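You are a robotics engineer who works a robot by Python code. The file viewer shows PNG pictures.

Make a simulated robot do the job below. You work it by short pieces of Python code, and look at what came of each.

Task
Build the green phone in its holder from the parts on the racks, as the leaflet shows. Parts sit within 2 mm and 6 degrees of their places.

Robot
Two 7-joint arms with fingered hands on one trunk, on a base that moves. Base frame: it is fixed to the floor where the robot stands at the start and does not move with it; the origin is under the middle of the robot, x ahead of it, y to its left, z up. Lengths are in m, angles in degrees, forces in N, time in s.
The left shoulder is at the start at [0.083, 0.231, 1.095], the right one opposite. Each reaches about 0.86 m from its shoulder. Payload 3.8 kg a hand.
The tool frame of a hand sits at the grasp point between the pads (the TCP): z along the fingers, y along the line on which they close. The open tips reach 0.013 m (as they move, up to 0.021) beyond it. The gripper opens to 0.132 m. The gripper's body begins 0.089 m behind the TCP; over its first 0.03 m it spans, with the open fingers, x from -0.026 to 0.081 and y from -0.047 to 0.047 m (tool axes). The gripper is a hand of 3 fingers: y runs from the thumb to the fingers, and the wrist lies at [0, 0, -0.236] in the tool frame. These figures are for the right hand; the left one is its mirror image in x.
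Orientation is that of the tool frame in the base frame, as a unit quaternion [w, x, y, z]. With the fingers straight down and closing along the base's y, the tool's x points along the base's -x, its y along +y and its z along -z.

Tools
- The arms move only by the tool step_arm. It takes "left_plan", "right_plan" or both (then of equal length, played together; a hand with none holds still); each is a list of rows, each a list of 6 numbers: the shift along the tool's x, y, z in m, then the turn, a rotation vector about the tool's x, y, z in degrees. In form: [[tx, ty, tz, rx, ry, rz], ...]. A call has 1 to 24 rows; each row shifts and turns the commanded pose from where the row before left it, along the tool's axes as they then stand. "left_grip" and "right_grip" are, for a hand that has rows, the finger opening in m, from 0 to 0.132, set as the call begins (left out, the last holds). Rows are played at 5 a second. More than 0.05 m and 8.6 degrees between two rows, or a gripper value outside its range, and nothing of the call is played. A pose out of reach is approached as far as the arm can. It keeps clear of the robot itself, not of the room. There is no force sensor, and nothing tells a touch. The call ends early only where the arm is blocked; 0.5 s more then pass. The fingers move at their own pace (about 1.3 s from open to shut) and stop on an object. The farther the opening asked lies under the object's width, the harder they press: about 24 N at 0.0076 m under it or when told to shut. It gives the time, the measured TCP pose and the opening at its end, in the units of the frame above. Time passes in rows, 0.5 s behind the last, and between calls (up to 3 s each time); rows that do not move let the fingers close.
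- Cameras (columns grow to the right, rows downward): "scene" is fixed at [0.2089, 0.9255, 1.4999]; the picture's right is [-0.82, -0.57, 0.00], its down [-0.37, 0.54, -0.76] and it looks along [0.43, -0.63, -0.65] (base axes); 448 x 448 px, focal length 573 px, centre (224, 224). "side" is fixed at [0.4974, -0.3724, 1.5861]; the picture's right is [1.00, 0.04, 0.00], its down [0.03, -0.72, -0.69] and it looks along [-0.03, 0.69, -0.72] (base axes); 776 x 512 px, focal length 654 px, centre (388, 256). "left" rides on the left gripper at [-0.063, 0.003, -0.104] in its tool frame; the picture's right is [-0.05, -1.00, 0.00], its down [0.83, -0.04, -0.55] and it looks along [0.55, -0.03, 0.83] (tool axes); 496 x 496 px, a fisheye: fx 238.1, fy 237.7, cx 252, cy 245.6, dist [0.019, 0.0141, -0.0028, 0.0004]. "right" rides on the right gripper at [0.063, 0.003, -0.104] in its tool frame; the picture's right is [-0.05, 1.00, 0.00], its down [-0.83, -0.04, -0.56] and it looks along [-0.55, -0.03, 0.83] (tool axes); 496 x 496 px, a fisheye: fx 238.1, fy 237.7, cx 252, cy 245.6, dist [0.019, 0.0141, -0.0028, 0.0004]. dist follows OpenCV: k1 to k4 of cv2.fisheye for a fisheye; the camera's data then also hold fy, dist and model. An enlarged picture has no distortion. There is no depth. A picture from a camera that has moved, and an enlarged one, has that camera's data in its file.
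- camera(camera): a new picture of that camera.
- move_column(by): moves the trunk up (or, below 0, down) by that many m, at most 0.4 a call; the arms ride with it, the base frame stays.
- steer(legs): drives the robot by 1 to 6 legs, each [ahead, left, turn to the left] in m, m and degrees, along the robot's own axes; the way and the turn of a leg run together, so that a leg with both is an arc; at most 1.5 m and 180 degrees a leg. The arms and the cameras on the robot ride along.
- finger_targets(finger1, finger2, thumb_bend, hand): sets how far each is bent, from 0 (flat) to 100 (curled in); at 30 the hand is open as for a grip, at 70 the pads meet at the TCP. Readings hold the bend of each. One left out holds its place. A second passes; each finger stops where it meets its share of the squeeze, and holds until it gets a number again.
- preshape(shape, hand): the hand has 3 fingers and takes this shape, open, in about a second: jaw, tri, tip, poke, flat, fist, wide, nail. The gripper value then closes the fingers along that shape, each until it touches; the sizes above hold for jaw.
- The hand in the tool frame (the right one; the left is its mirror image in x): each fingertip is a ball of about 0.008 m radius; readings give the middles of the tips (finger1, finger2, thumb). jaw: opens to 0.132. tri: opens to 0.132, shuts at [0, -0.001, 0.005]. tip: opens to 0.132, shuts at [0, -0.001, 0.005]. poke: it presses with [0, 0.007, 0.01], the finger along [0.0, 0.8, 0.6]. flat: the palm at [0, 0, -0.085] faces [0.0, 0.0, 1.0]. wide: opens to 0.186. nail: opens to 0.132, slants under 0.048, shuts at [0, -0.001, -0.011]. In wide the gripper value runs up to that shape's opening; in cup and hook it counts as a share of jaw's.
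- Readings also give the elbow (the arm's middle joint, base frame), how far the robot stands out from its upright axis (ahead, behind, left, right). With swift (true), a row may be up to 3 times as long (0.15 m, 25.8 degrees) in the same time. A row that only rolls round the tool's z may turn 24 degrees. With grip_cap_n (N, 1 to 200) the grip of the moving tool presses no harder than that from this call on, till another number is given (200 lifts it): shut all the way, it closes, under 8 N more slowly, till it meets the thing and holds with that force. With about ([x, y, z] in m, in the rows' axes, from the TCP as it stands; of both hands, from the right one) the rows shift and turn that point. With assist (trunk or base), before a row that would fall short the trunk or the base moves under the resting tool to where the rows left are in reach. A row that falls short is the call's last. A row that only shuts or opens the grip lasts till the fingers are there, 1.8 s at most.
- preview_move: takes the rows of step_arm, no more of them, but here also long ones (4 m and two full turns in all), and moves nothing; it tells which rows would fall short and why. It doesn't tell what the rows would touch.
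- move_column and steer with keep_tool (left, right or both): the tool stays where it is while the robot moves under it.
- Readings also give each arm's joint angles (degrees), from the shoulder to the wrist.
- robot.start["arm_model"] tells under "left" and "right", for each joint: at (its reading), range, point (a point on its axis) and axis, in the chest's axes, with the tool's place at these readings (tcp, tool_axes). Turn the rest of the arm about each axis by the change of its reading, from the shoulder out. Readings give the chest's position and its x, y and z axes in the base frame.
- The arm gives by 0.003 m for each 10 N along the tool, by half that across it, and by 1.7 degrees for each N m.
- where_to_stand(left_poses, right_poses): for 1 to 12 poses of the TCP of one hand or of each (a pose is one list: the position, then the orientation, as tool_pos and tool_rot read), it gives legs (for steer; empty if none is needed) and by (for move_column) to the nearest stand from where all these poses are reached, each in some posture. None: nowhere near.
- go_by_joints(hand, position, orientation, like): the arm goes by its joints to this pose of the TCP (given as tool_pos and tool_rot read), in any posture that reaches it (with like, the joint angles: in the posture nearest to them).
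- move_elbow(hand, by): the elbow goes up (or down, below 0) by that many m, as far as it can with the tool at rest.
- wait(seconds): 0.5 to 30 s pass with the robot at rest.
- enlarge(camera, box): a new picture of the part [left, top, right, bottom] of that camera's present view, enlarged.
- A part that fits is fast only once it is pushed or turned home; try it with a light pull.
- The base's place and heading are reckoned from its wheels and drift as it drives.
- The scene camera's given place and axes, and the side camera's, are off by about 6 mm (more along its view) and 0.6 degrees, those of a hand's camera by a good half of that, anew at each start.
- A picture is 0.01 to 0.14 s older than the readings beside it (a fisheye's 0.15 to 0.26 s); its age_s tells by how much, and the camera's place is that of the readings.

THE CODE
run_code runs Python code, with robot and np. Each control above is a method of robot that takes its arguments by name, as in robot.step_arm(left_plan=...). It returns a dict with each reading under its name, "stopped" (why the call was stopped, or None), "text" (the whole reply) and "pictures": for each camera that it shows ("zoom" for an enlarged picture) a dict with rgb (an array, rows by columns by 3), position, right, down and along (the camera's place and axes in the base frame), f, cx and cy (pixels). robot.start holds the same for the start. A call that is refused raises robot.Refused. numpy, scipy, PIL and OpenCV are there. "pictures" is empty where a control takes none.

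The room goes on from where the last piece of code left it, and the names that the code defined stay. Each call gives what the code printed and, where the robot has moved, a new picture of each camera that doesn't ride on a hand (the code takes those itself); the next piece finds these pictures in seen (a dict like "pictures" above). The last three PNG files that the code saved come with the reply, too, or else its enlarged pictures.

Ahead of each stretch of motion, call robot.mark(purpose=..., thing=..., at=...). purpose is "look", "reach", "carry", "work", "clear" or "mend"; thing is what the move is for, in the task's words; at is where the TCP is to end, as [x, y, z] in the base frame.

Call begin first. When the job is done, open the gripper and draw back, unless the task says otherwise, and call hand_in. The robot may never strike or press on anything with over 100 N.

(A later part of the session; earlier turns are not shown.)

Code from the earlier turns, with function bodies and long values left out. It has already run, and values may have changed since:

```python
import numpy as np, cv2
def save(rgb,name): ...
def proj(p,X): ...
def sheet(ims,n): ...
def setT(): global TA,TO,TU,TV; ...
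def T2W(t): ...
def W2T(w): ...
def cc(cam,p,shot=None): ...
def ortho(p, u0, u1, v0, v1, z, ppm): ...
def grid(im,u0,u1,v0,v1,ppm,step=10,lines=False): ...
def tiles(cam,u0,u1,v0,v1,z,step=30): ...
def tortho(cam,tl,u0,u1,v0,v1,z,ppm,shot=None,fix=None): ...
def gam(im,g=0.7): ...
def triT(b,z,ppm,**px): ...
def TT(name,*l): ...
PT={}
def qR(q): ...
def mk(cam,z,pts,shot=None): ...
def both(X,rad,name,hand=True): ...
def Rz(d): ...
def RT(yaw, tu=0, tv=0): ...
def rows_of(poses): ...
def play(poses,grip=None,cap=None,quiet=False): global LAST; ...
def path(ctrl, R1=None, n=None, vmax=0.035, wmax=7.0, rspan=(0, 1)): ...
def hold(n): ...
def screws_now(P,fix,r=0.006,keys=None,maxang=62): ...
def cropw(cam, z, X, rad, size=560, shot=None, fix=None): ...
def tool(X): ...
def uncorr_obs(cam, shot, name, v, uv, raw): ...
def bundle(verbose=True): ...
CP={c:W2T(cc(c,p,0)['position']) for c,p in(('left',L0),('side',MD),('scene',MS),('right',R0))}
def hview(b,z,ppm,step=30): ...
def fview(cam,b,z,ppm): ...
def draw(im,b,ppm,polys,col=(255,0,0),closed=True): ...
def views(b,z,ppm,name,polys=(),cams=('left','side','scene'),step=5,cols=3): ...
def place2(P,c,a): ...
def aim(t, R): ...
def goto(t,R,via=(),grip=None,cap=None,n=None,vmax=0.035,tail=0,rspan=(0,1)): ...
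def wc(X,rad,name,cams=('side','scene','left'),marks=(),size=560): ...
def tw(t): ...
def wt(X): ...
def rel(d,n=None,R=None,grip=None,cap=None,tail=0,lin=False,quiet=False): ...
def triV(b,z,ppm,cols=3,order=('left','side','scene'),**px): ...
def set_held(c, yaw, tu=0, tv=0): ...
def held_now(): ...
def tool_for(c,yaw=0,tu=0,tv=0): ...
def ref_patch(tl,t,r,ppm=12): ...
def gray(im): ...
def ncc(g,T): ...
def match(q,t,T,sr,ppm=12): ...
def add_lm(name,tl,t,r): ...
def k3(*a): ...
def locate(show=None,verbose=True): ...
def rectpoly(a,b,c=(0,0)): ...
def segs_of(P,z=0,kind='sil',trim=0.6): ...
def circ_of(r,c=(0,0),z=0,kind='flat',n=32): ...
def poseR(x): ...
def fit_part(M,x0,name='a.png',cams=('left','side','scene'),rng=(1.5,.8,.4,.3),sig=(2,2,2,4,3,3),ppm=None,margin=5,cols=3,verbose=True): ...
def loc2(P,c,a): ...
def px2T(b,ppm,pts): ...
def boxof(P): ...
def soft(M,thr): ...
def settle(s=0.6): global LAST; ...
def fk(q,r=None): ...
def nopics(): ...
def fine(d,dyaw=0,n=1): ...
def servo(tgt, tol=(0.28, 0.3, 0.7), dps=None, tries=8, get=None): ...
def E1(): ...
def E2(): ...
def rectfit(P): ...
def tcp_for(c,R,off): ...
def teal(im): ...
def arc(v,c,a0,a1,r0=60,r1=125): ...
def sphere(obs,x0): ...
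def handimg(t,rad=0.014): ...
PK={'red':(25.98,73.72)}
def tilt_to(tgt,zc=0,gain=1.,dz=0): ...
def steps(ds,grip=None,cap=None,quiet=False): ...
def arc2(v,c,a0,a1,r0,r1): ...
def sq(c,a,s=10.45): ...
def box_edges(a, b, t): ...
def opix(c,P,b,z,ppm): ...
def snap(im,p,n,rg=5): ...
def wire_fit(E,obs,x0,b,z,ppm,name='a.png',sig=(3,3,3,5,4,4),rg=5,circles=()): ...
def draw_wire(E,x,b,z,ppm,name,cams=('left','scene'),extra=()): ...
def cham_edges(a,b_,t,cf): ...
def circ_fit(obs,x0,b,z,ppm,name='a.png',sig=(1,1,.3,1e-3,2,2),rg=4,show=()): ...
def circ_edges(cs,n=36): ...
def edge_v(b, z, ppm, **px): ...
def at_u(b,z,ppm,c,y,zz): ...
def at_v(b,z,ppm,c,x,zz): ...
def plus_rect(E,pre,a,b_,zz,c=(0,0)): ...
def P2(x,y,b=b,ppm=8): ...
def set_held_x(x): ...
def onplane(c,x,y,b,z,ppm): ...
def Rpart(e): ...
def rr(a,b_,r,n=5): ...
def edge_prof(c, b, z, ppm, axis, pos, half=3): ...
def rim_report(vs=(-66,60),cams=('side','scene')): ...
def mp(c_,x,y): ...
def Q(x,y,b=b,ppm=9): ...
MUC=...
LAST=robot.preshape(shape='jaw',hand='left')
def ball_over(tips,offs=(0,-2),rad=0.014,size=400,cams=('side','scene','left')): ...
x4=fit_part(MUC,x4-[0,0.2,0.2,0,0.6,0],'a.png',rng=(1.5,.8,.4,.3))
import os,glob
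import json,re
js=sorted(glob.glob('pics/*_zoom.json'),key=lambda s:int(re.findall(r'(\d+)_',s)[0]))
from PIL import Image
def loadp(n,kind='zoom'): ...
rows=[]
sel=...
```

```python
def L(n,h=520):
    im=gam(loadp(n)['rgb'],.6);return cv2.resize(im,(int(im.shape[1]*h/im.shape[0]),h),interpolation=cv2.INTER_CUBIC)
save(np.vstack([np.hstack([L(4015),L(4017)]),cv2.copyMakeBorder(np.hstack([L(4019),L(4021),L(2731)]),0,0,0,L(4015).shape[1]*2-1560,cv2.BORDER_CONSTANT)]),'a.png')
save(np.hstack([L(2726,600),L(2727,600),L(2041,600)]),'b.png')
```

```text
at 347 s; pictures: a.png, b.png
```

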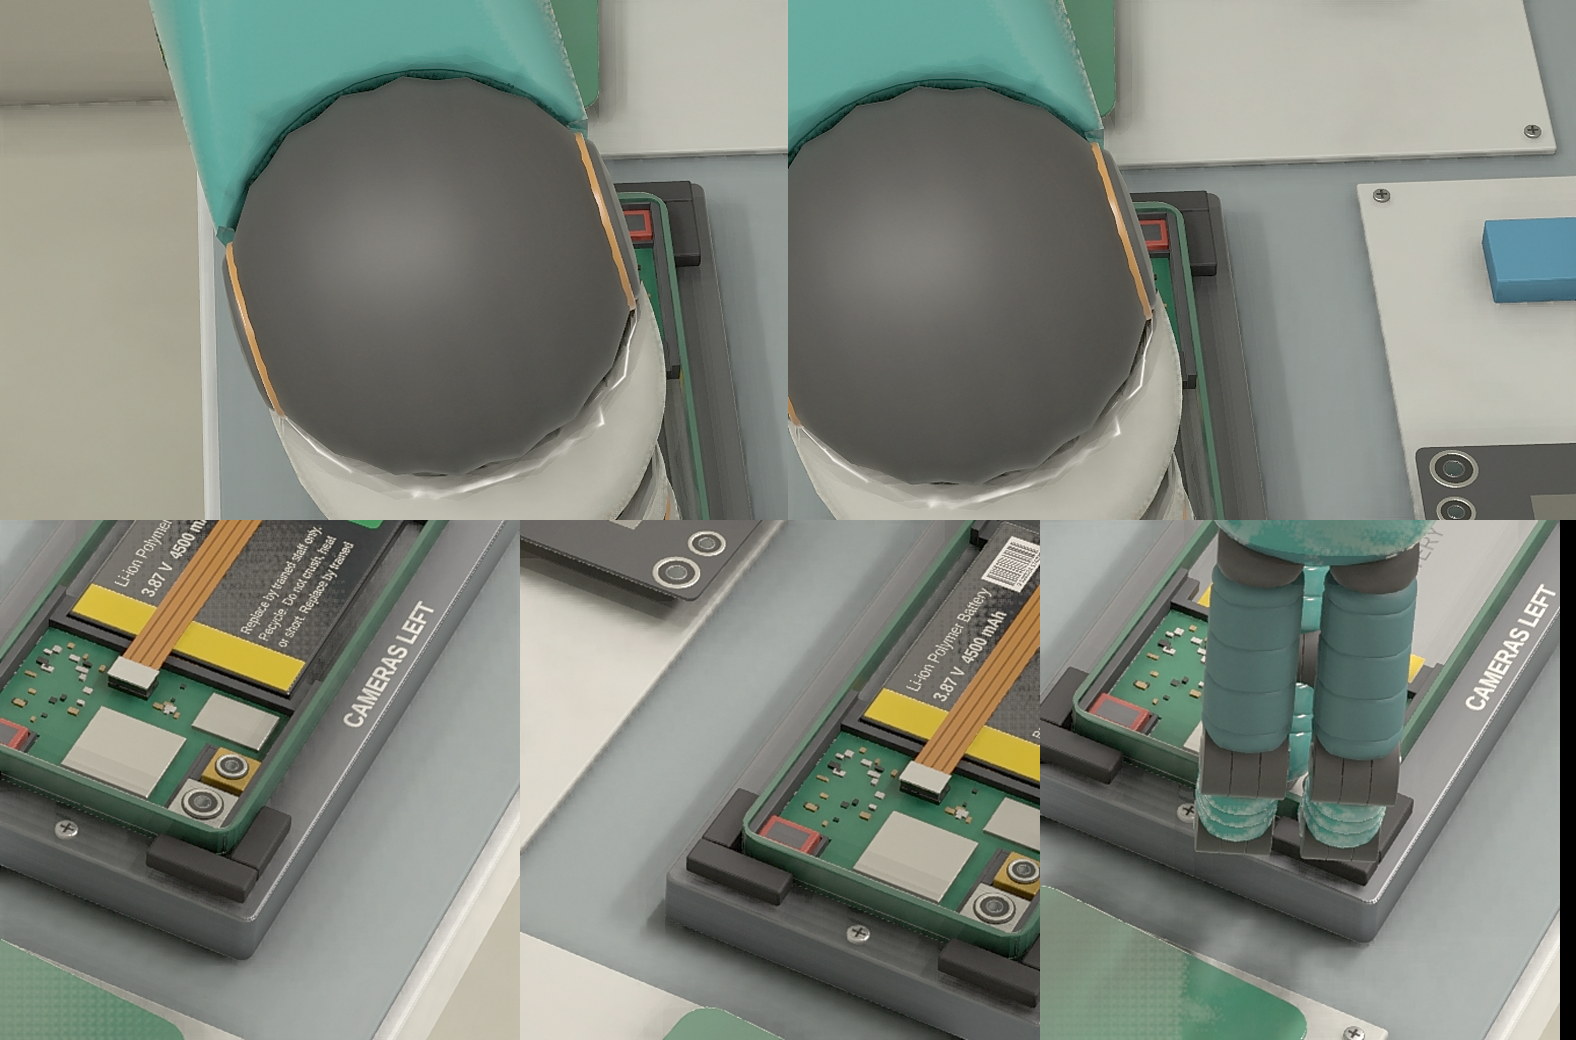

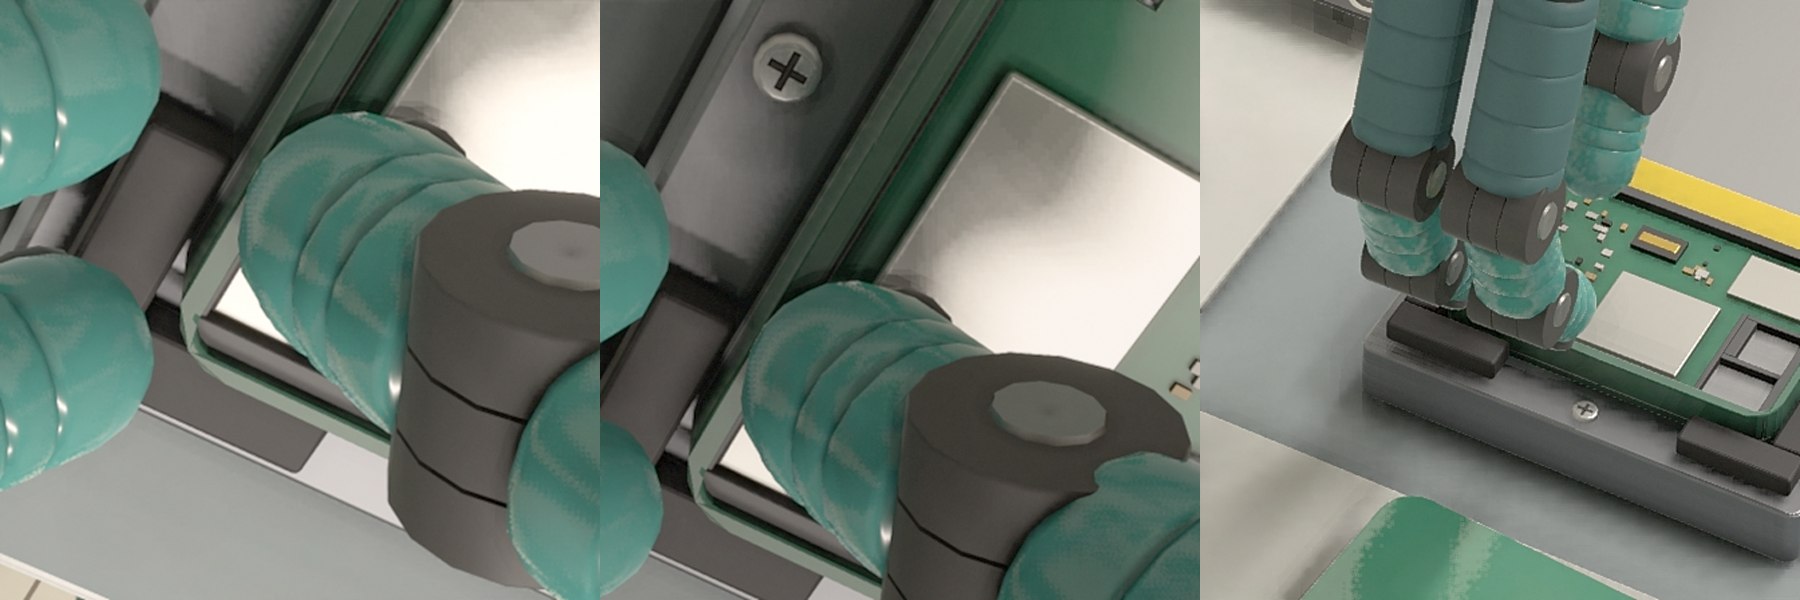

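```python
def cands(cam,t,n0,n1):
    out=[]
    for n,c,X,f in rows:
        if c!=cam or not n0<n<n1:continue
        d=json.load(open('pics/%d_zoom.json'%n));P={k:(np.array(v) if isinstance(v,list) else v) for k,v in d.items()}
        P=cc(cam,P);u,v=proj(P,T2W(np.array(t,float)))[0];W_,H_={'side':(776,512),'scene':(448,448)}[cam]
        if 40<u<W_-40 and 40<v<H_-40:out.append(n)
    return out
for cam in('side','scene'):
    for t in([-26,66,17],[26,73,16]):print(cam,t,cands(cam,t,2735,4600))
```

```text
side [-26, 66, 17] [3437, 3438, 3482, 3521, 3560, 3634, 3668, 3700, 3732, 3764, 3773, 3801, 3828, 3859, 3897, 4015, 4017, 4025]
side [26, 73, 16] [3437, 3438, 3482, 3521, 3560, 3634, 3668, 3700, 3732, 3764, 3773, 3801, 3828, 3859, 3897, 4015, 4017, 4025]
scene [-26, 66, 17] [3440, 3441, 3485, 3524, 3563, 3636, 3671, 3703, 3735, 3767, 3775, 3803, 3830, 3862, 3900, 4019, 4029, 4107, 4178]
scene [26, 73, 16] [3441, 3563, 3636, 3671, 3703, 3735, 3767, 3775, 3803, 3830, 3862, 3900, 4021, 4029, 4107, 4178]
at 347 s; pictures: none, as the robot has not moved
```

```python
ims=[]
for cam,ns in(('side',[3437,3482,3521,3560,3634,3668,3700,3764,3828,3897]),('scene',[3441,3563,3636,3671,3767,3900,4029,4107])):
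    for n in ns:
        v=cropw(cam,loadp(n),T2W(np.array([0,66,17.])),0.042,300);im=gam(v['rgb'],.6).copy();cv2.putText(im,'%s %d'%(cam,n),(2,14),0,.5,(255,255,0));ims.append(im)
save(sheet(ims,6),'a.png')
```

```text
at 347 s; pictures: a.png
```

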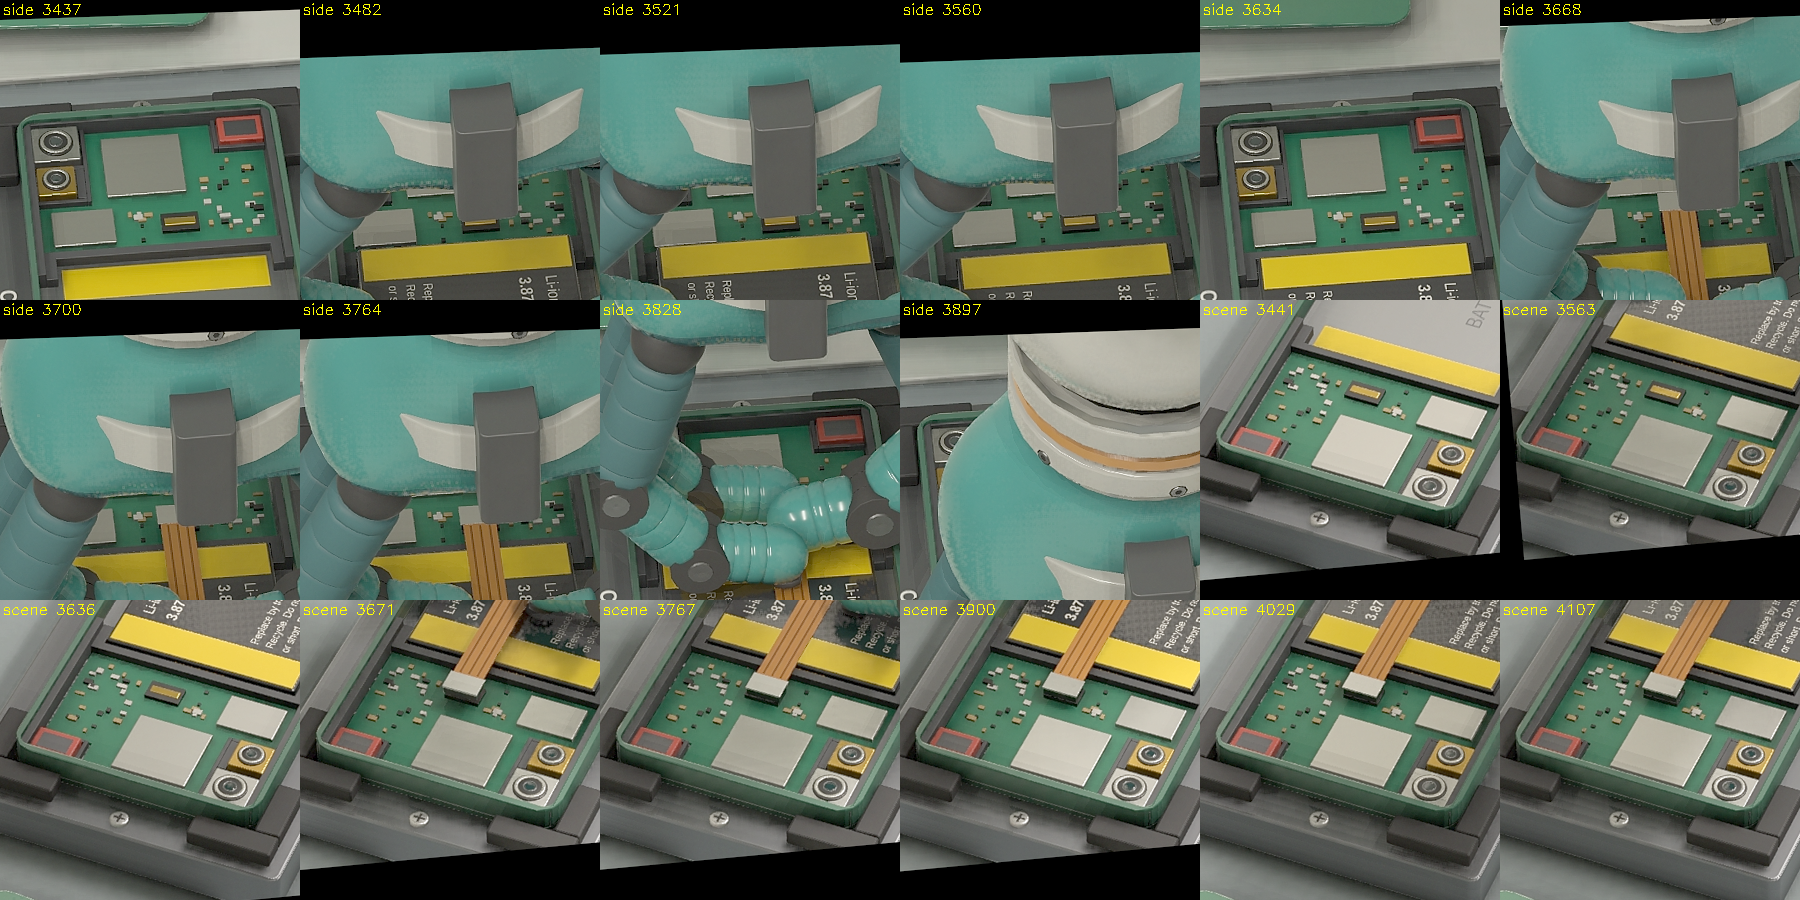

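```python
def old(cam,n,b,z,ppm):
    t=np.array([(b[0]+b[1])/2,(b[2]+b[3])/2,z]);return gam(tortho(cam,[(t,loadp(n))],*b,z,ppm),.55 if cam=='side' else .7)
b=(-39,-15,49,83);z=17.5;ppm=26
A=[grid(old(c,n,b,z,ppm),*b,ppm,2) for c,n in(('side',3634),('scene',3636))]
save(np.hstack(A),'a.png')
b=(15,39,62,83)
A=[grid(old(c,n,b,z,ppm),*b,ppm,2) for c,n in(('side',3634),('scene',3636))]
save(np.hstack(A),'b.png')
print(CP)
```

```text
{'left': array([ 59.5142,  48.4101, 136.2952]), 'side': array([ -70.5631, -637.8274,  765.1692]), 'scene': array([-251.3886,  680.4665,  679.7049]), 'right': array([-235.3755, -310.4092,  338.2846])}
at 347 s; pictures: a.png, b.png
```

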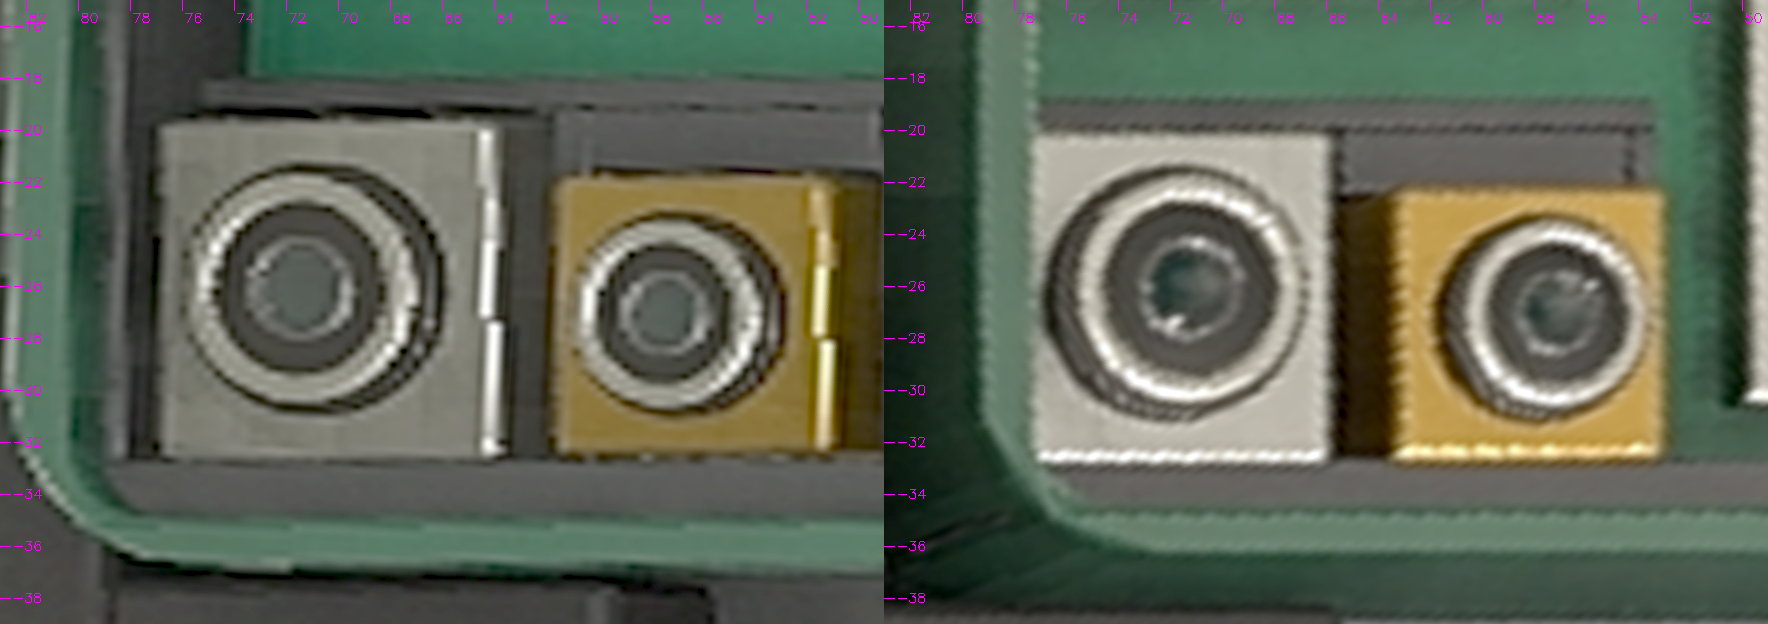

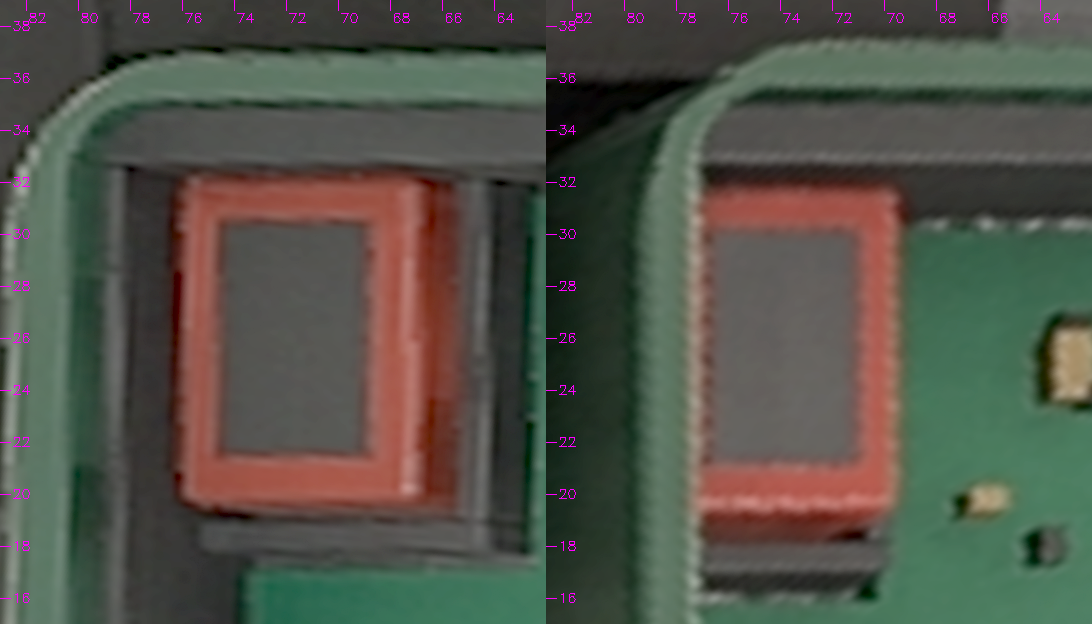

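```python
ball_over([[0.2,-16.3,4.0],[12.1,15.3,4.8],[-12.1,14.5,5.0]],offs=(0,),rad=0.014,size=520)
```

```text
at 347 s; pictures: a.png
```

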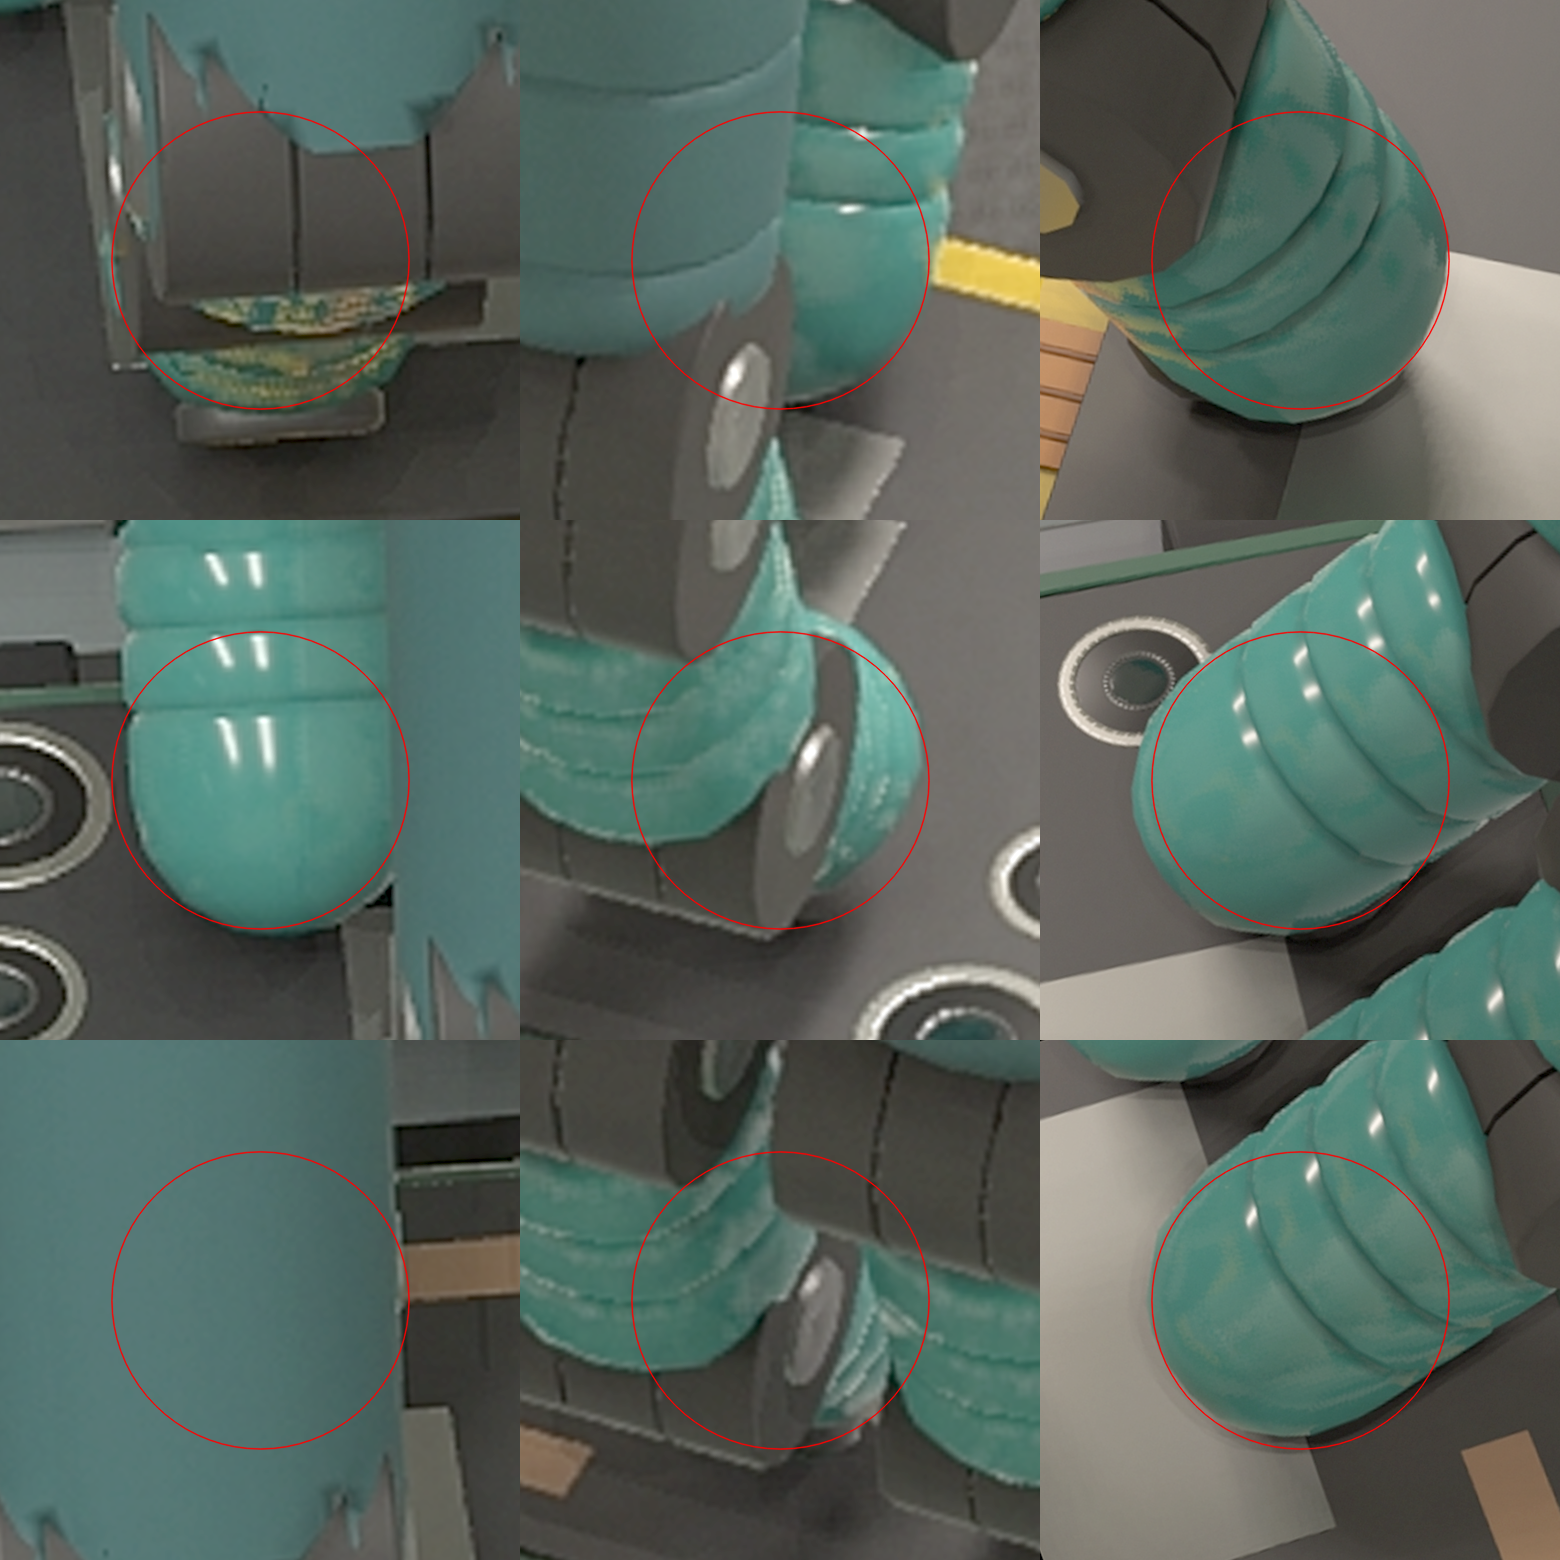

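```python
robot.mark(purpose='mend',thing='black upper cover',at=[float(v) for v in T2W(np.array([0.2,46.0,31.5]))])
steps([[0,0,3.5],[0,0,3.2]],quiet=True)
play(hold(1),grip=0.050,cap=20)
settle(0.5);locate()
x4=fit_part(MUC,x4,'a.png',rng=(1.5,.8,.4,.3))
print(LAST['left_fingertips']);rim_report(vs=(-66,60))
```

```text
t 348.9 n 1 cmdT [ 0.6 47.4 36.5] err [0.6 0.3 1.5] [0.33 0.28 0.08] w 0.0496 stopped None
t 349.4 read-cmd [0.6 0.3 1.4] w 0.05
loc 4/4 B+- M+- M-- bc1 rms 0.4 ex [-0.  -0.3  0.9] [ 0.01 -0.1   0.08] TCP [ 0.22 48.79 35.76] -cmd [-0.37  1.38 -0.76] [0.22 0.2  0.16]
fit [ 0.2  50.63 19.29  0.18  0.99  0.06] ['left 140/182', 'side 92/115', 'scene 50/74']
[[-0.0118, 0.0329, 0.0053], [0.0118, 0.0333, 0.005], [0.0, -0.0338, 0.0044]]
v -66 side -u [(-34.52, 24), (-34.83, 23), (-36.52, 6), (-36.92, 6)] +u [(37.17, 6), (36.88, 20), (35.08, 19), (34.77, 23)]
v -66 scene -u [(-34.58, 17), (-34.88, 14), (-36.62, 14)] +u []
v 60 side -u [(-31.62, 8), (-34.52, 15), (-34.77, 15), (-36.52, 15), (-36.92, 9), (-37.62, 7)] +u [(37.27, 6), (36.92, 17), (35.17, 17), (34.88, 10)]
v 60 scene -u [(-31.12, 3), (-31.48, 15), (-34.38, 15), (-34.73, 9), (-35.12, 9), (-36.52, 11), (-38.88, 3)] +u [(36.17, 1)]
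side -v [(-79.08, 3), (-79.42, 12), (-79.72, 4), (-80.17, 3), (-81.92, 5)] +v [(83.38, 4), (81.17, 2), (80.72, 3), (79.67, 1)]
scene -v [(-79.03, 17), (-79.67, 12), (-81.62, 15)] +v [(82.08, 6), (81.58, 8), (81.08, 4), (79.88, 3), (79.22, 3), (78.78, 5), (78.28, 5)]
at 349 s; pictures: scene, side, a.png
```

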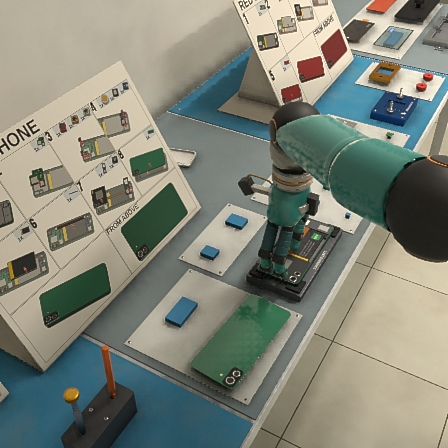

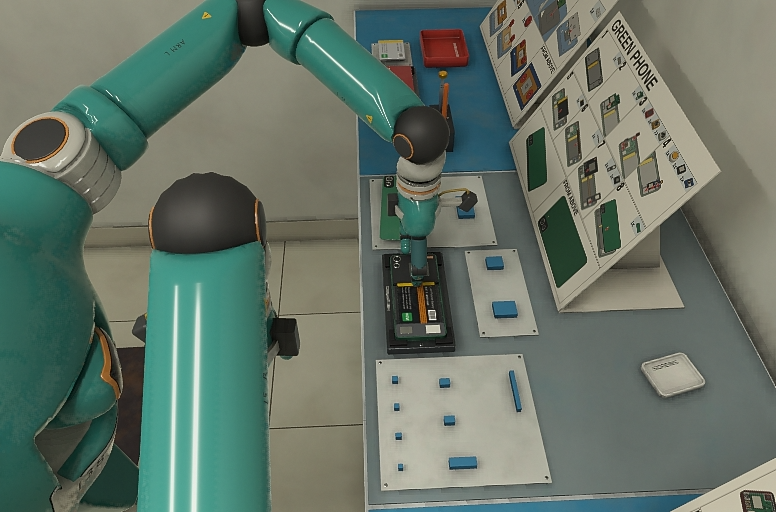

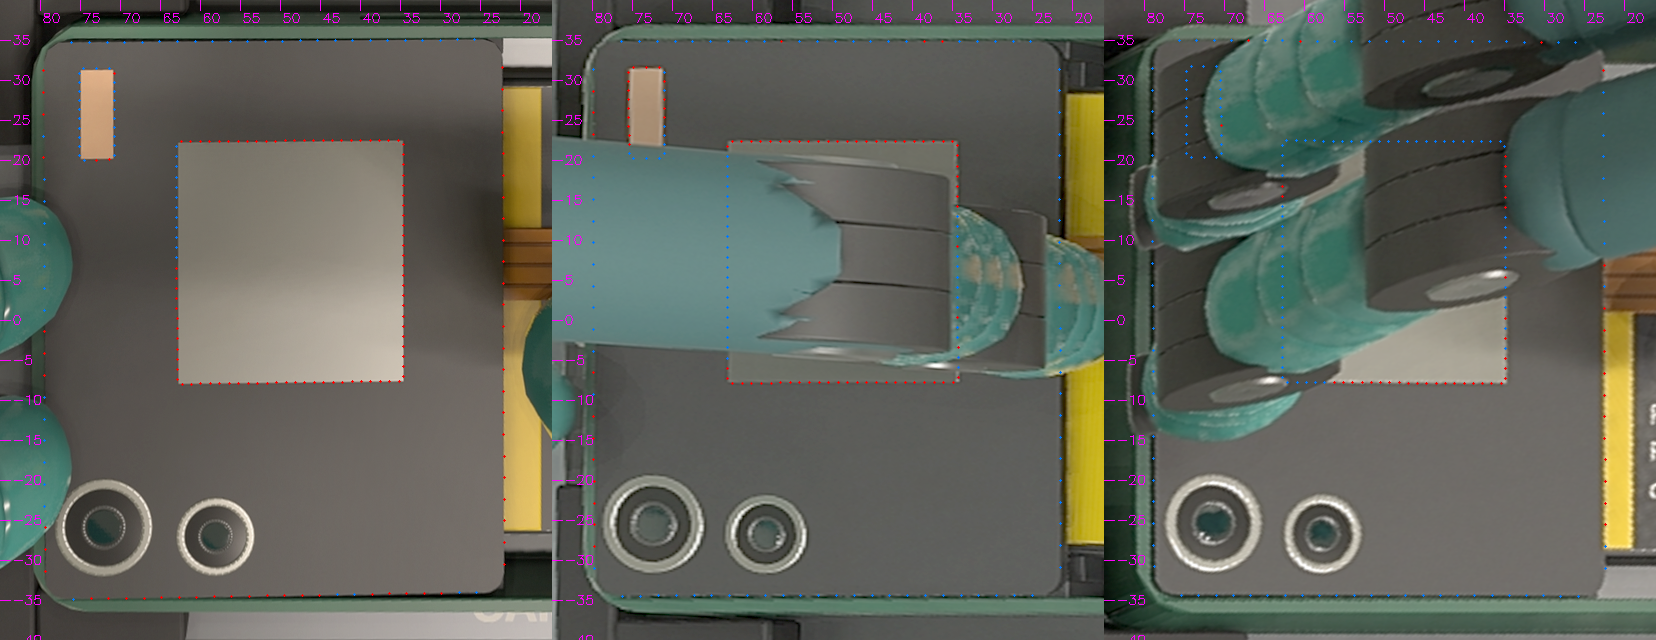

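```python
settle(4);locate()
x4=fit_part(MUC,x4,'a.png',rng=(1.5,.8,.4,.3))
rim_report(vs=(60,))
```

```text
t 353.4 read-cmd [0.6 0.3 1.3] w 0.05
loc 4/4 B+- M+- M-- bc1 rms 0.3 ex [-0.1 -0.2  1. ] [ 0.02 -0.1   0.09] TCP [ 0.2  48.77 35.69] -cmd [-0.39  1.35 -0.83] [0.22 0.2  0.15]
fit [ 0.19 50.65 19.33  0.16  0.92  0.11] ['left 139/182', 'side 96/115', 'scene 36/74']
v 60 side -u [(-31.62, 8), (-34.52, 15), (-34.77, 15), (-36.52, 15), (-36.92, 9), (-37.62, 7)] +u [(37.27, 6), (36.92, 18), (35.17, 17), (34.88, 10)]
v 60 scene -u [(-31.12, 3), (-31.48, 15), (-34.38, 15), (-34.73, 9), (-35.12, 8), (-36.52, 11), (-38.88, 3)] +u [(38.83, 1)]
side -v [(-79.03, 3), (-79.42, 12), (-79.72, 4), (-80.17, 3), (-81.92, 5)] +v [(83.38, 4), (81.17, 1), (80.72, 3), (79.67, 2)]
scene -v [(-79.03, 17), (-79.67, 12), (-81.62, 15)] +v [(82.12, 6), (81.62, 7), (81.08, 4), (79.97, 4), (79.22, 3), (78.83, 5), (78.33, 6)]
at 353 s; pictures: scene, side, a.png
```

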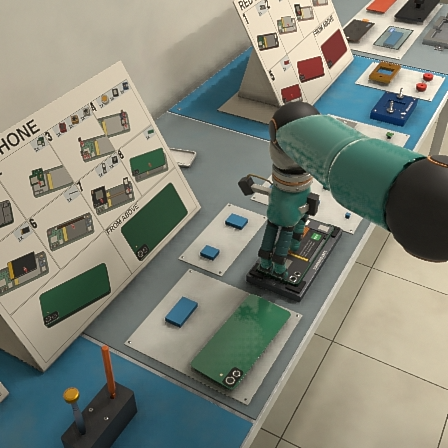

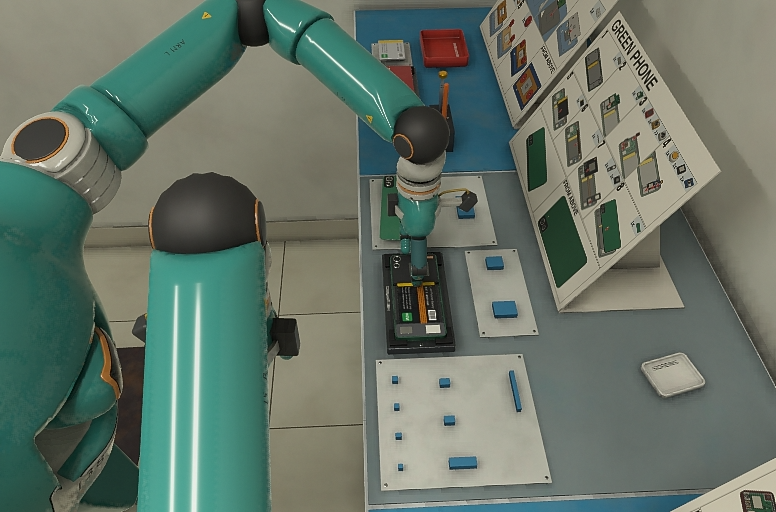

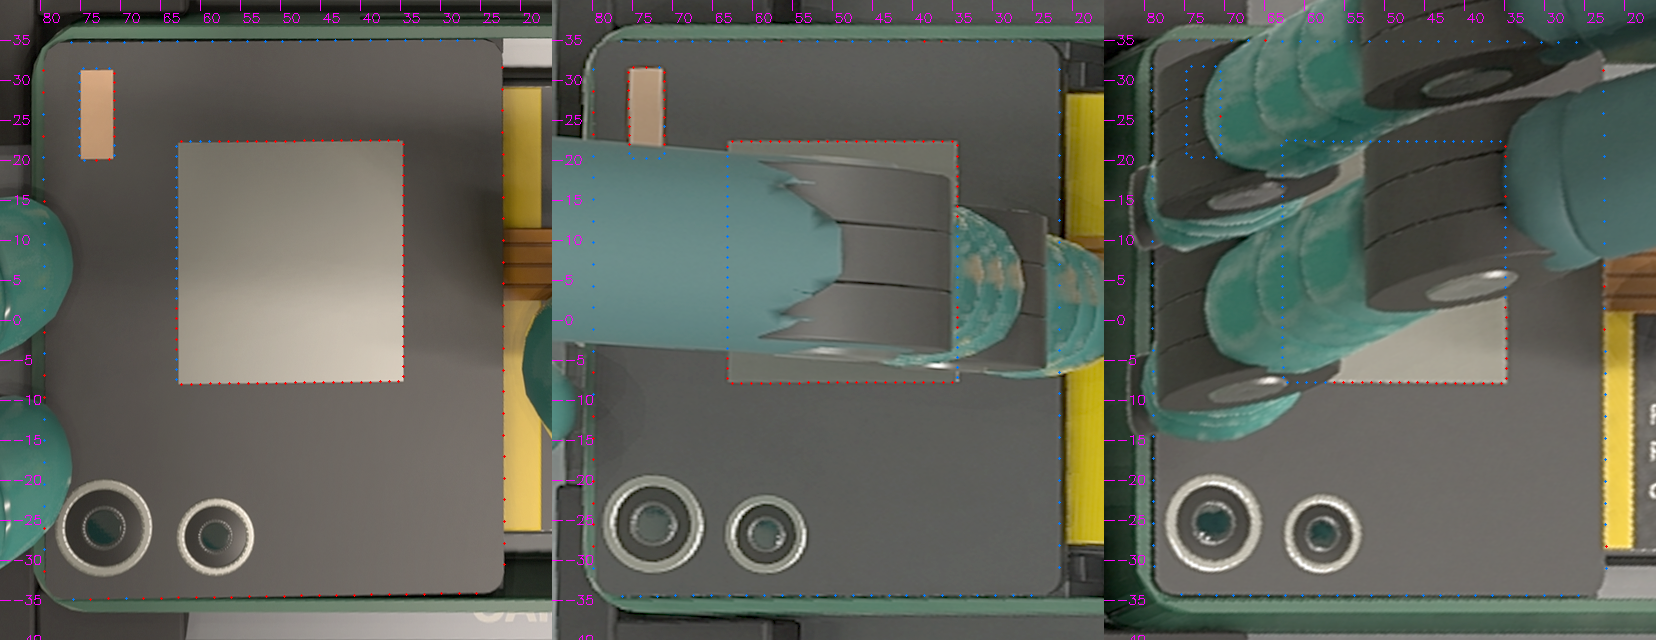

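```python
steps([[0,-0.8,-2.2],[0,-0.6,-1.6],[0,-0.7,-0.8],[0,-0.8,-0.2]])
settle(0.6);locate()
x4=fit_part(MUC,x4-[0,0.3,0.15,0,0.5,0],'a.png',rng=(1.5,.8,.4,.3))
print(LAST['left_fingertips']);rim_report(vs=(60,))
```

```text
t 354.6 n 4 cmdT [ 0.6 44.5 31.7] err [0.7 1.4 2.6] [0.45 0.05 0.2 ] w 0.0505 stopped None
t 355.2 read-cmd [0.5 1.2 2.5] w 0.0505
loc 4/4 B+- M+- M-- bc1 rms 0.2 ex [-1.3 -0.3  1.1] [0.04 0.05 0.07] TCP [ 0.42 47.35 32.1 ] -cmd [-0.17  2.83  0.39] [ 0.57 -0.07  0.12]
fit [ 0.17 50.57 19.3   0.07  1.05 -0.16] ['left 139/180', 'side 85/117', 'scene 53/74']
[[-0.0118, 0.0329, 0.0053], [0.0121, 0.0344, 0.0053], [0.0, -0.0338, 0.0044]]
v 60 side -u [(-31.68, 12), (-31.98, 3), (-34.58, 16), (-34.88, 15), (-36.62, 13), (-37.02, 15), (-37.42, 8)] +u [(37.17, 6), (36.88, 20), (35.12, 14), (34.83, 8)]
v 60 scene -u [(-31.57, 14), (-34.48, 16), (-34.83, 10), (-35.17, 9), (-36.62, 11)] +u [(38.08, 1), (37.62, 2)]
side -v [(-79.08, 3), (-79.42, 11), (-79.72, 3), (-80.17, 3), (-81.97, 5)] +v [(80.78, 2), (79.62, 1), (78.28, 1)]
scene -v [(-79.03, 17), (-79.67, 12), (-81.62, 15)] +v [(83.62, 5), (83.12, 4), (81.12, 5), (80.17, 5)]
at 355 s; pictures: scene, side, a.png
```

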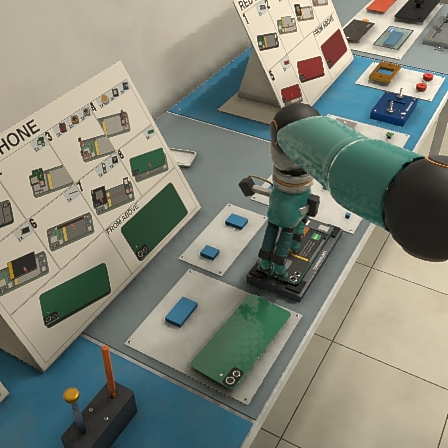

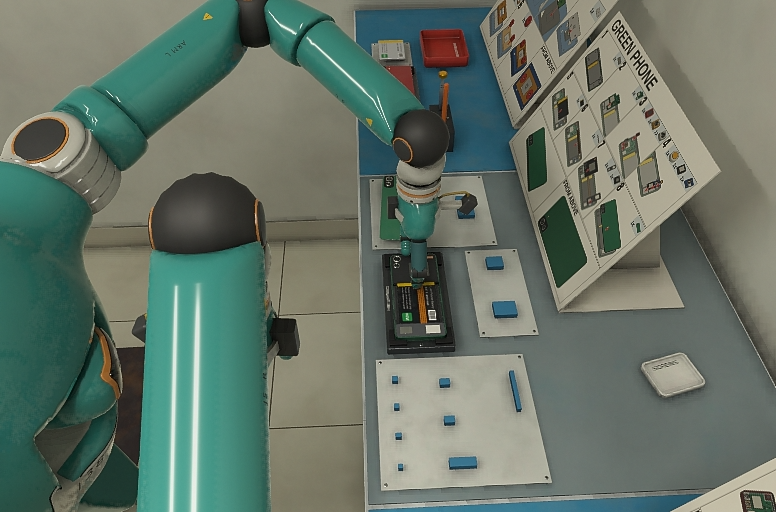

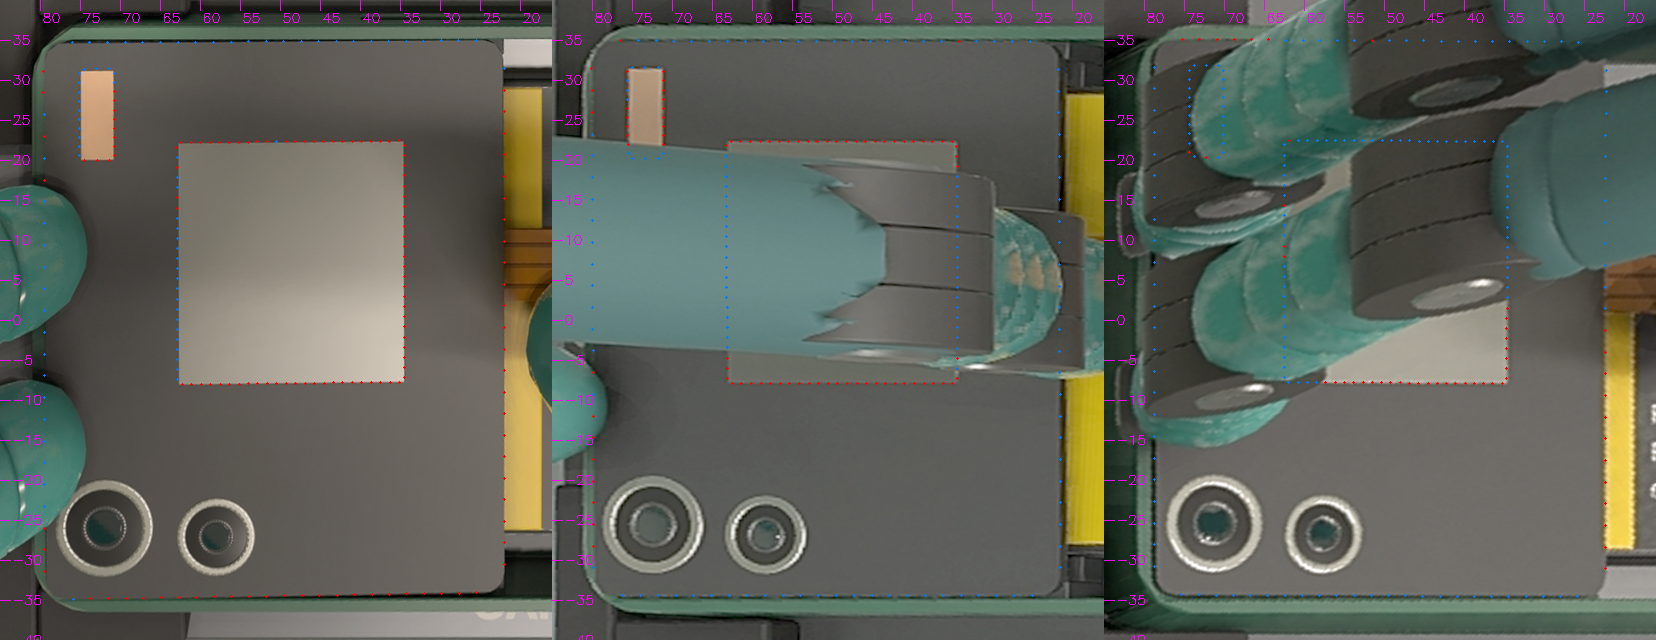

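```python
steps([[0,-0.8,-0.3],[0,-0.8,-0.3]])
settle(0.6);locate()
x4=fit_part(MUC,x4-[0,0.3,0.15,0,0.5,0],'a.png',rng=(1.5,.8,.4,.3))
print(LAST['left_fingertips']);rim_report(vs=(60,))
```

```text
t 356.1 n 2 cmdT [ 0.6 42.9 31.1] err [-0.1  1.9  2.7] [0.79 0.18 0.2 ] w 0.0511 stopped None
t 356.7 read-cmd [-0.1  2.   2.9] w 0.0505
loc 4/4 B+- M+- M-- bc1 rms 0.2 ex [-0.5 -0.   2.5] [-0.08 -0.11  0.  ] TCP [ 0.34 45.58 32.2 ] -cmd [-0.25  2.66  1.09] [ 0.84 -0.05  0.2 ]
fit [ 0.28 50.59 19.29  0.02  1.13 -0.07] ['left 145/181', 'side 77/110', 'scene 57/71']
[[-0.0126, 0.0345, 0.0047], [0.0121, 0.0344, 0.0053], [0.0, -0.0338, 0.0044]]
v 60 side -u [(-31.52, 7), (-34.48, 14), (-34.77, 14), (-36.48, 13), (-36.92, 11), (-37.62, 7)] +u [(37.33, 6), (36.98, 18), (35.23, 15), (34.88, 9)]
v 60 scene -u [(-31.12, 4), (-31.48, 16), (-34.33, 15), (-34.73, 8), (-35.08, 9), (-36.52, 11), (-38.83, 3)] +u [(36.88, 2), (35.48, 1)]
side -v [(-79.12, 3), (-79.47, 12), (-79.72, 4), (-80.22, 3), (-81.97, 5)] +v [(80.72, 1), (76.88, 1)]
scene -v [(-79.03, 17), (-79.67, 12), (-81.62, 15)] +v [(82.28, 5), (81.72, 5), (81.08, 3), (80.17, 3), (79.22, 3), (78.72, 6), (78.17, 5)]
at 357 s; pictures: scene, side, a.png
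```

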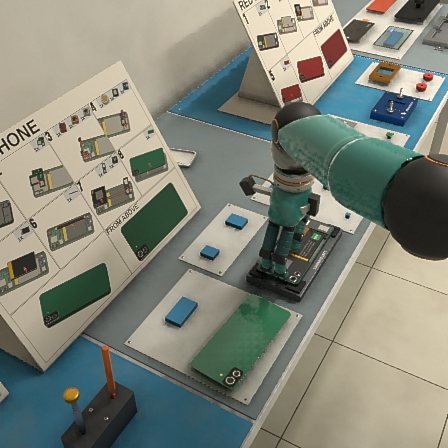

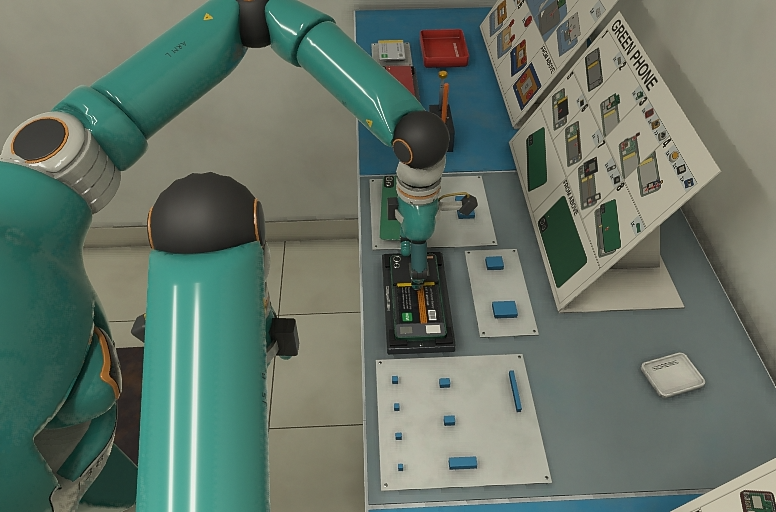

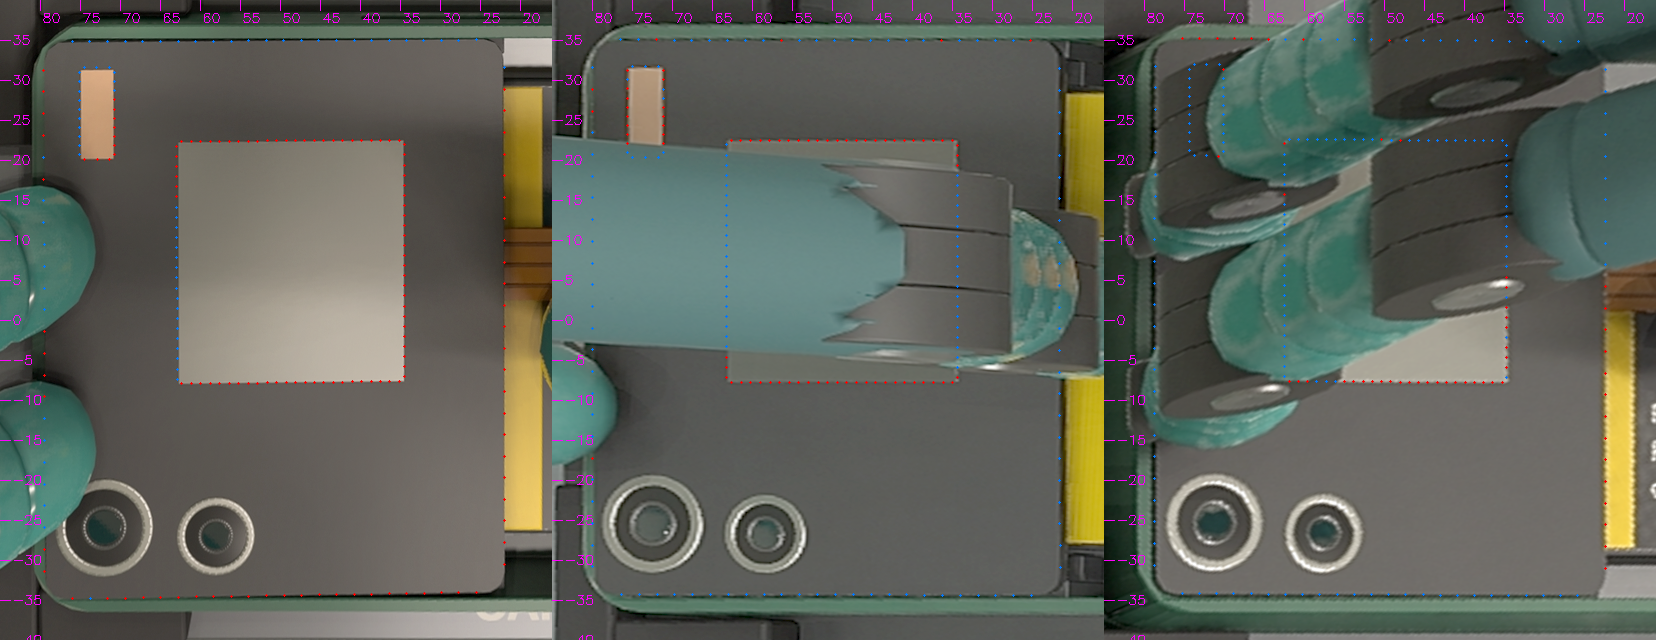

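```python
js=sorted(glob.glob('pics/*_zoom.json'),key=lambda s:int(re.findall(r'(\d+)_',s)[0]))
rows2=[]
for f in js:
    n=int(re.findall(r'(\d+)_',f)[0])
    if n<4700:continue
    d=json.load(open(f));p=np.array(d['position'])
    cam='side' if abs(p[2]-1.5861)<.01 and abs(p[0]-.4974)<.01 else 'scene' if abs(p[1]-.9255)<.01 else 'left'
    if cam=='left':continue
    W_,H_={'side':(776,512),'scene':(448,448)}[cam]
    a=np.array(d['along'])+np.array(d['right'])*(W_/2-d['cx'])/d['f']+np.array(d['down'])*(H_/2-d['cy'])/d['f']
    z=T2W(np.array([0,0,19.]))[2];X=W2T(p+a*(z-p[2])/a[2]);rows2.append((n,cam,X.round(0)[:2].astype(int).tolist()))
sd=[r for r in rows2 if r[1]=='side' and -20<r[2][0]<-10 and 35<r[2][1]<50];sc=[r for r in rows2 if r[1]=='scene' and -28<r[2][0]<-20 and 50<r[2][1]<60]
print(sd);print(sc)
```

```text
[(4709, 'side', [-14, 49]), (4742, 'side', [-15, 42]), (4781, 'side', [-15, 43]), (4814, 'side', [-15, 42]), (4872, 'side', [-15, 42]), (4954, 'side', [-15, 42]), (5011, 'side', [-15, 42]), (5084, 'side', [-15, 42]), (5140, 'side', [-15, 42]), (5189, 'side', [-15, 42]), (5238, 'side', [-15, 42])]
[(4745, 'scene', [-25, 59]), (4784, 'scene', [-25, 59]), (4817, 'scene', [-25, 58]), (4875, 'scene', [-25, 58]), (4957, 'scene', [-25, 58]), (5014, 'scene', [-25, 59]), (5087, 'scene', [-25, 59]), (5143, 'scene', [-25, 59]), (5192, 'scene', [-25, 59]), (5241, 'scene', [-25, 59])]
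at 357 s; pictures: none, as the robot has not moved
```

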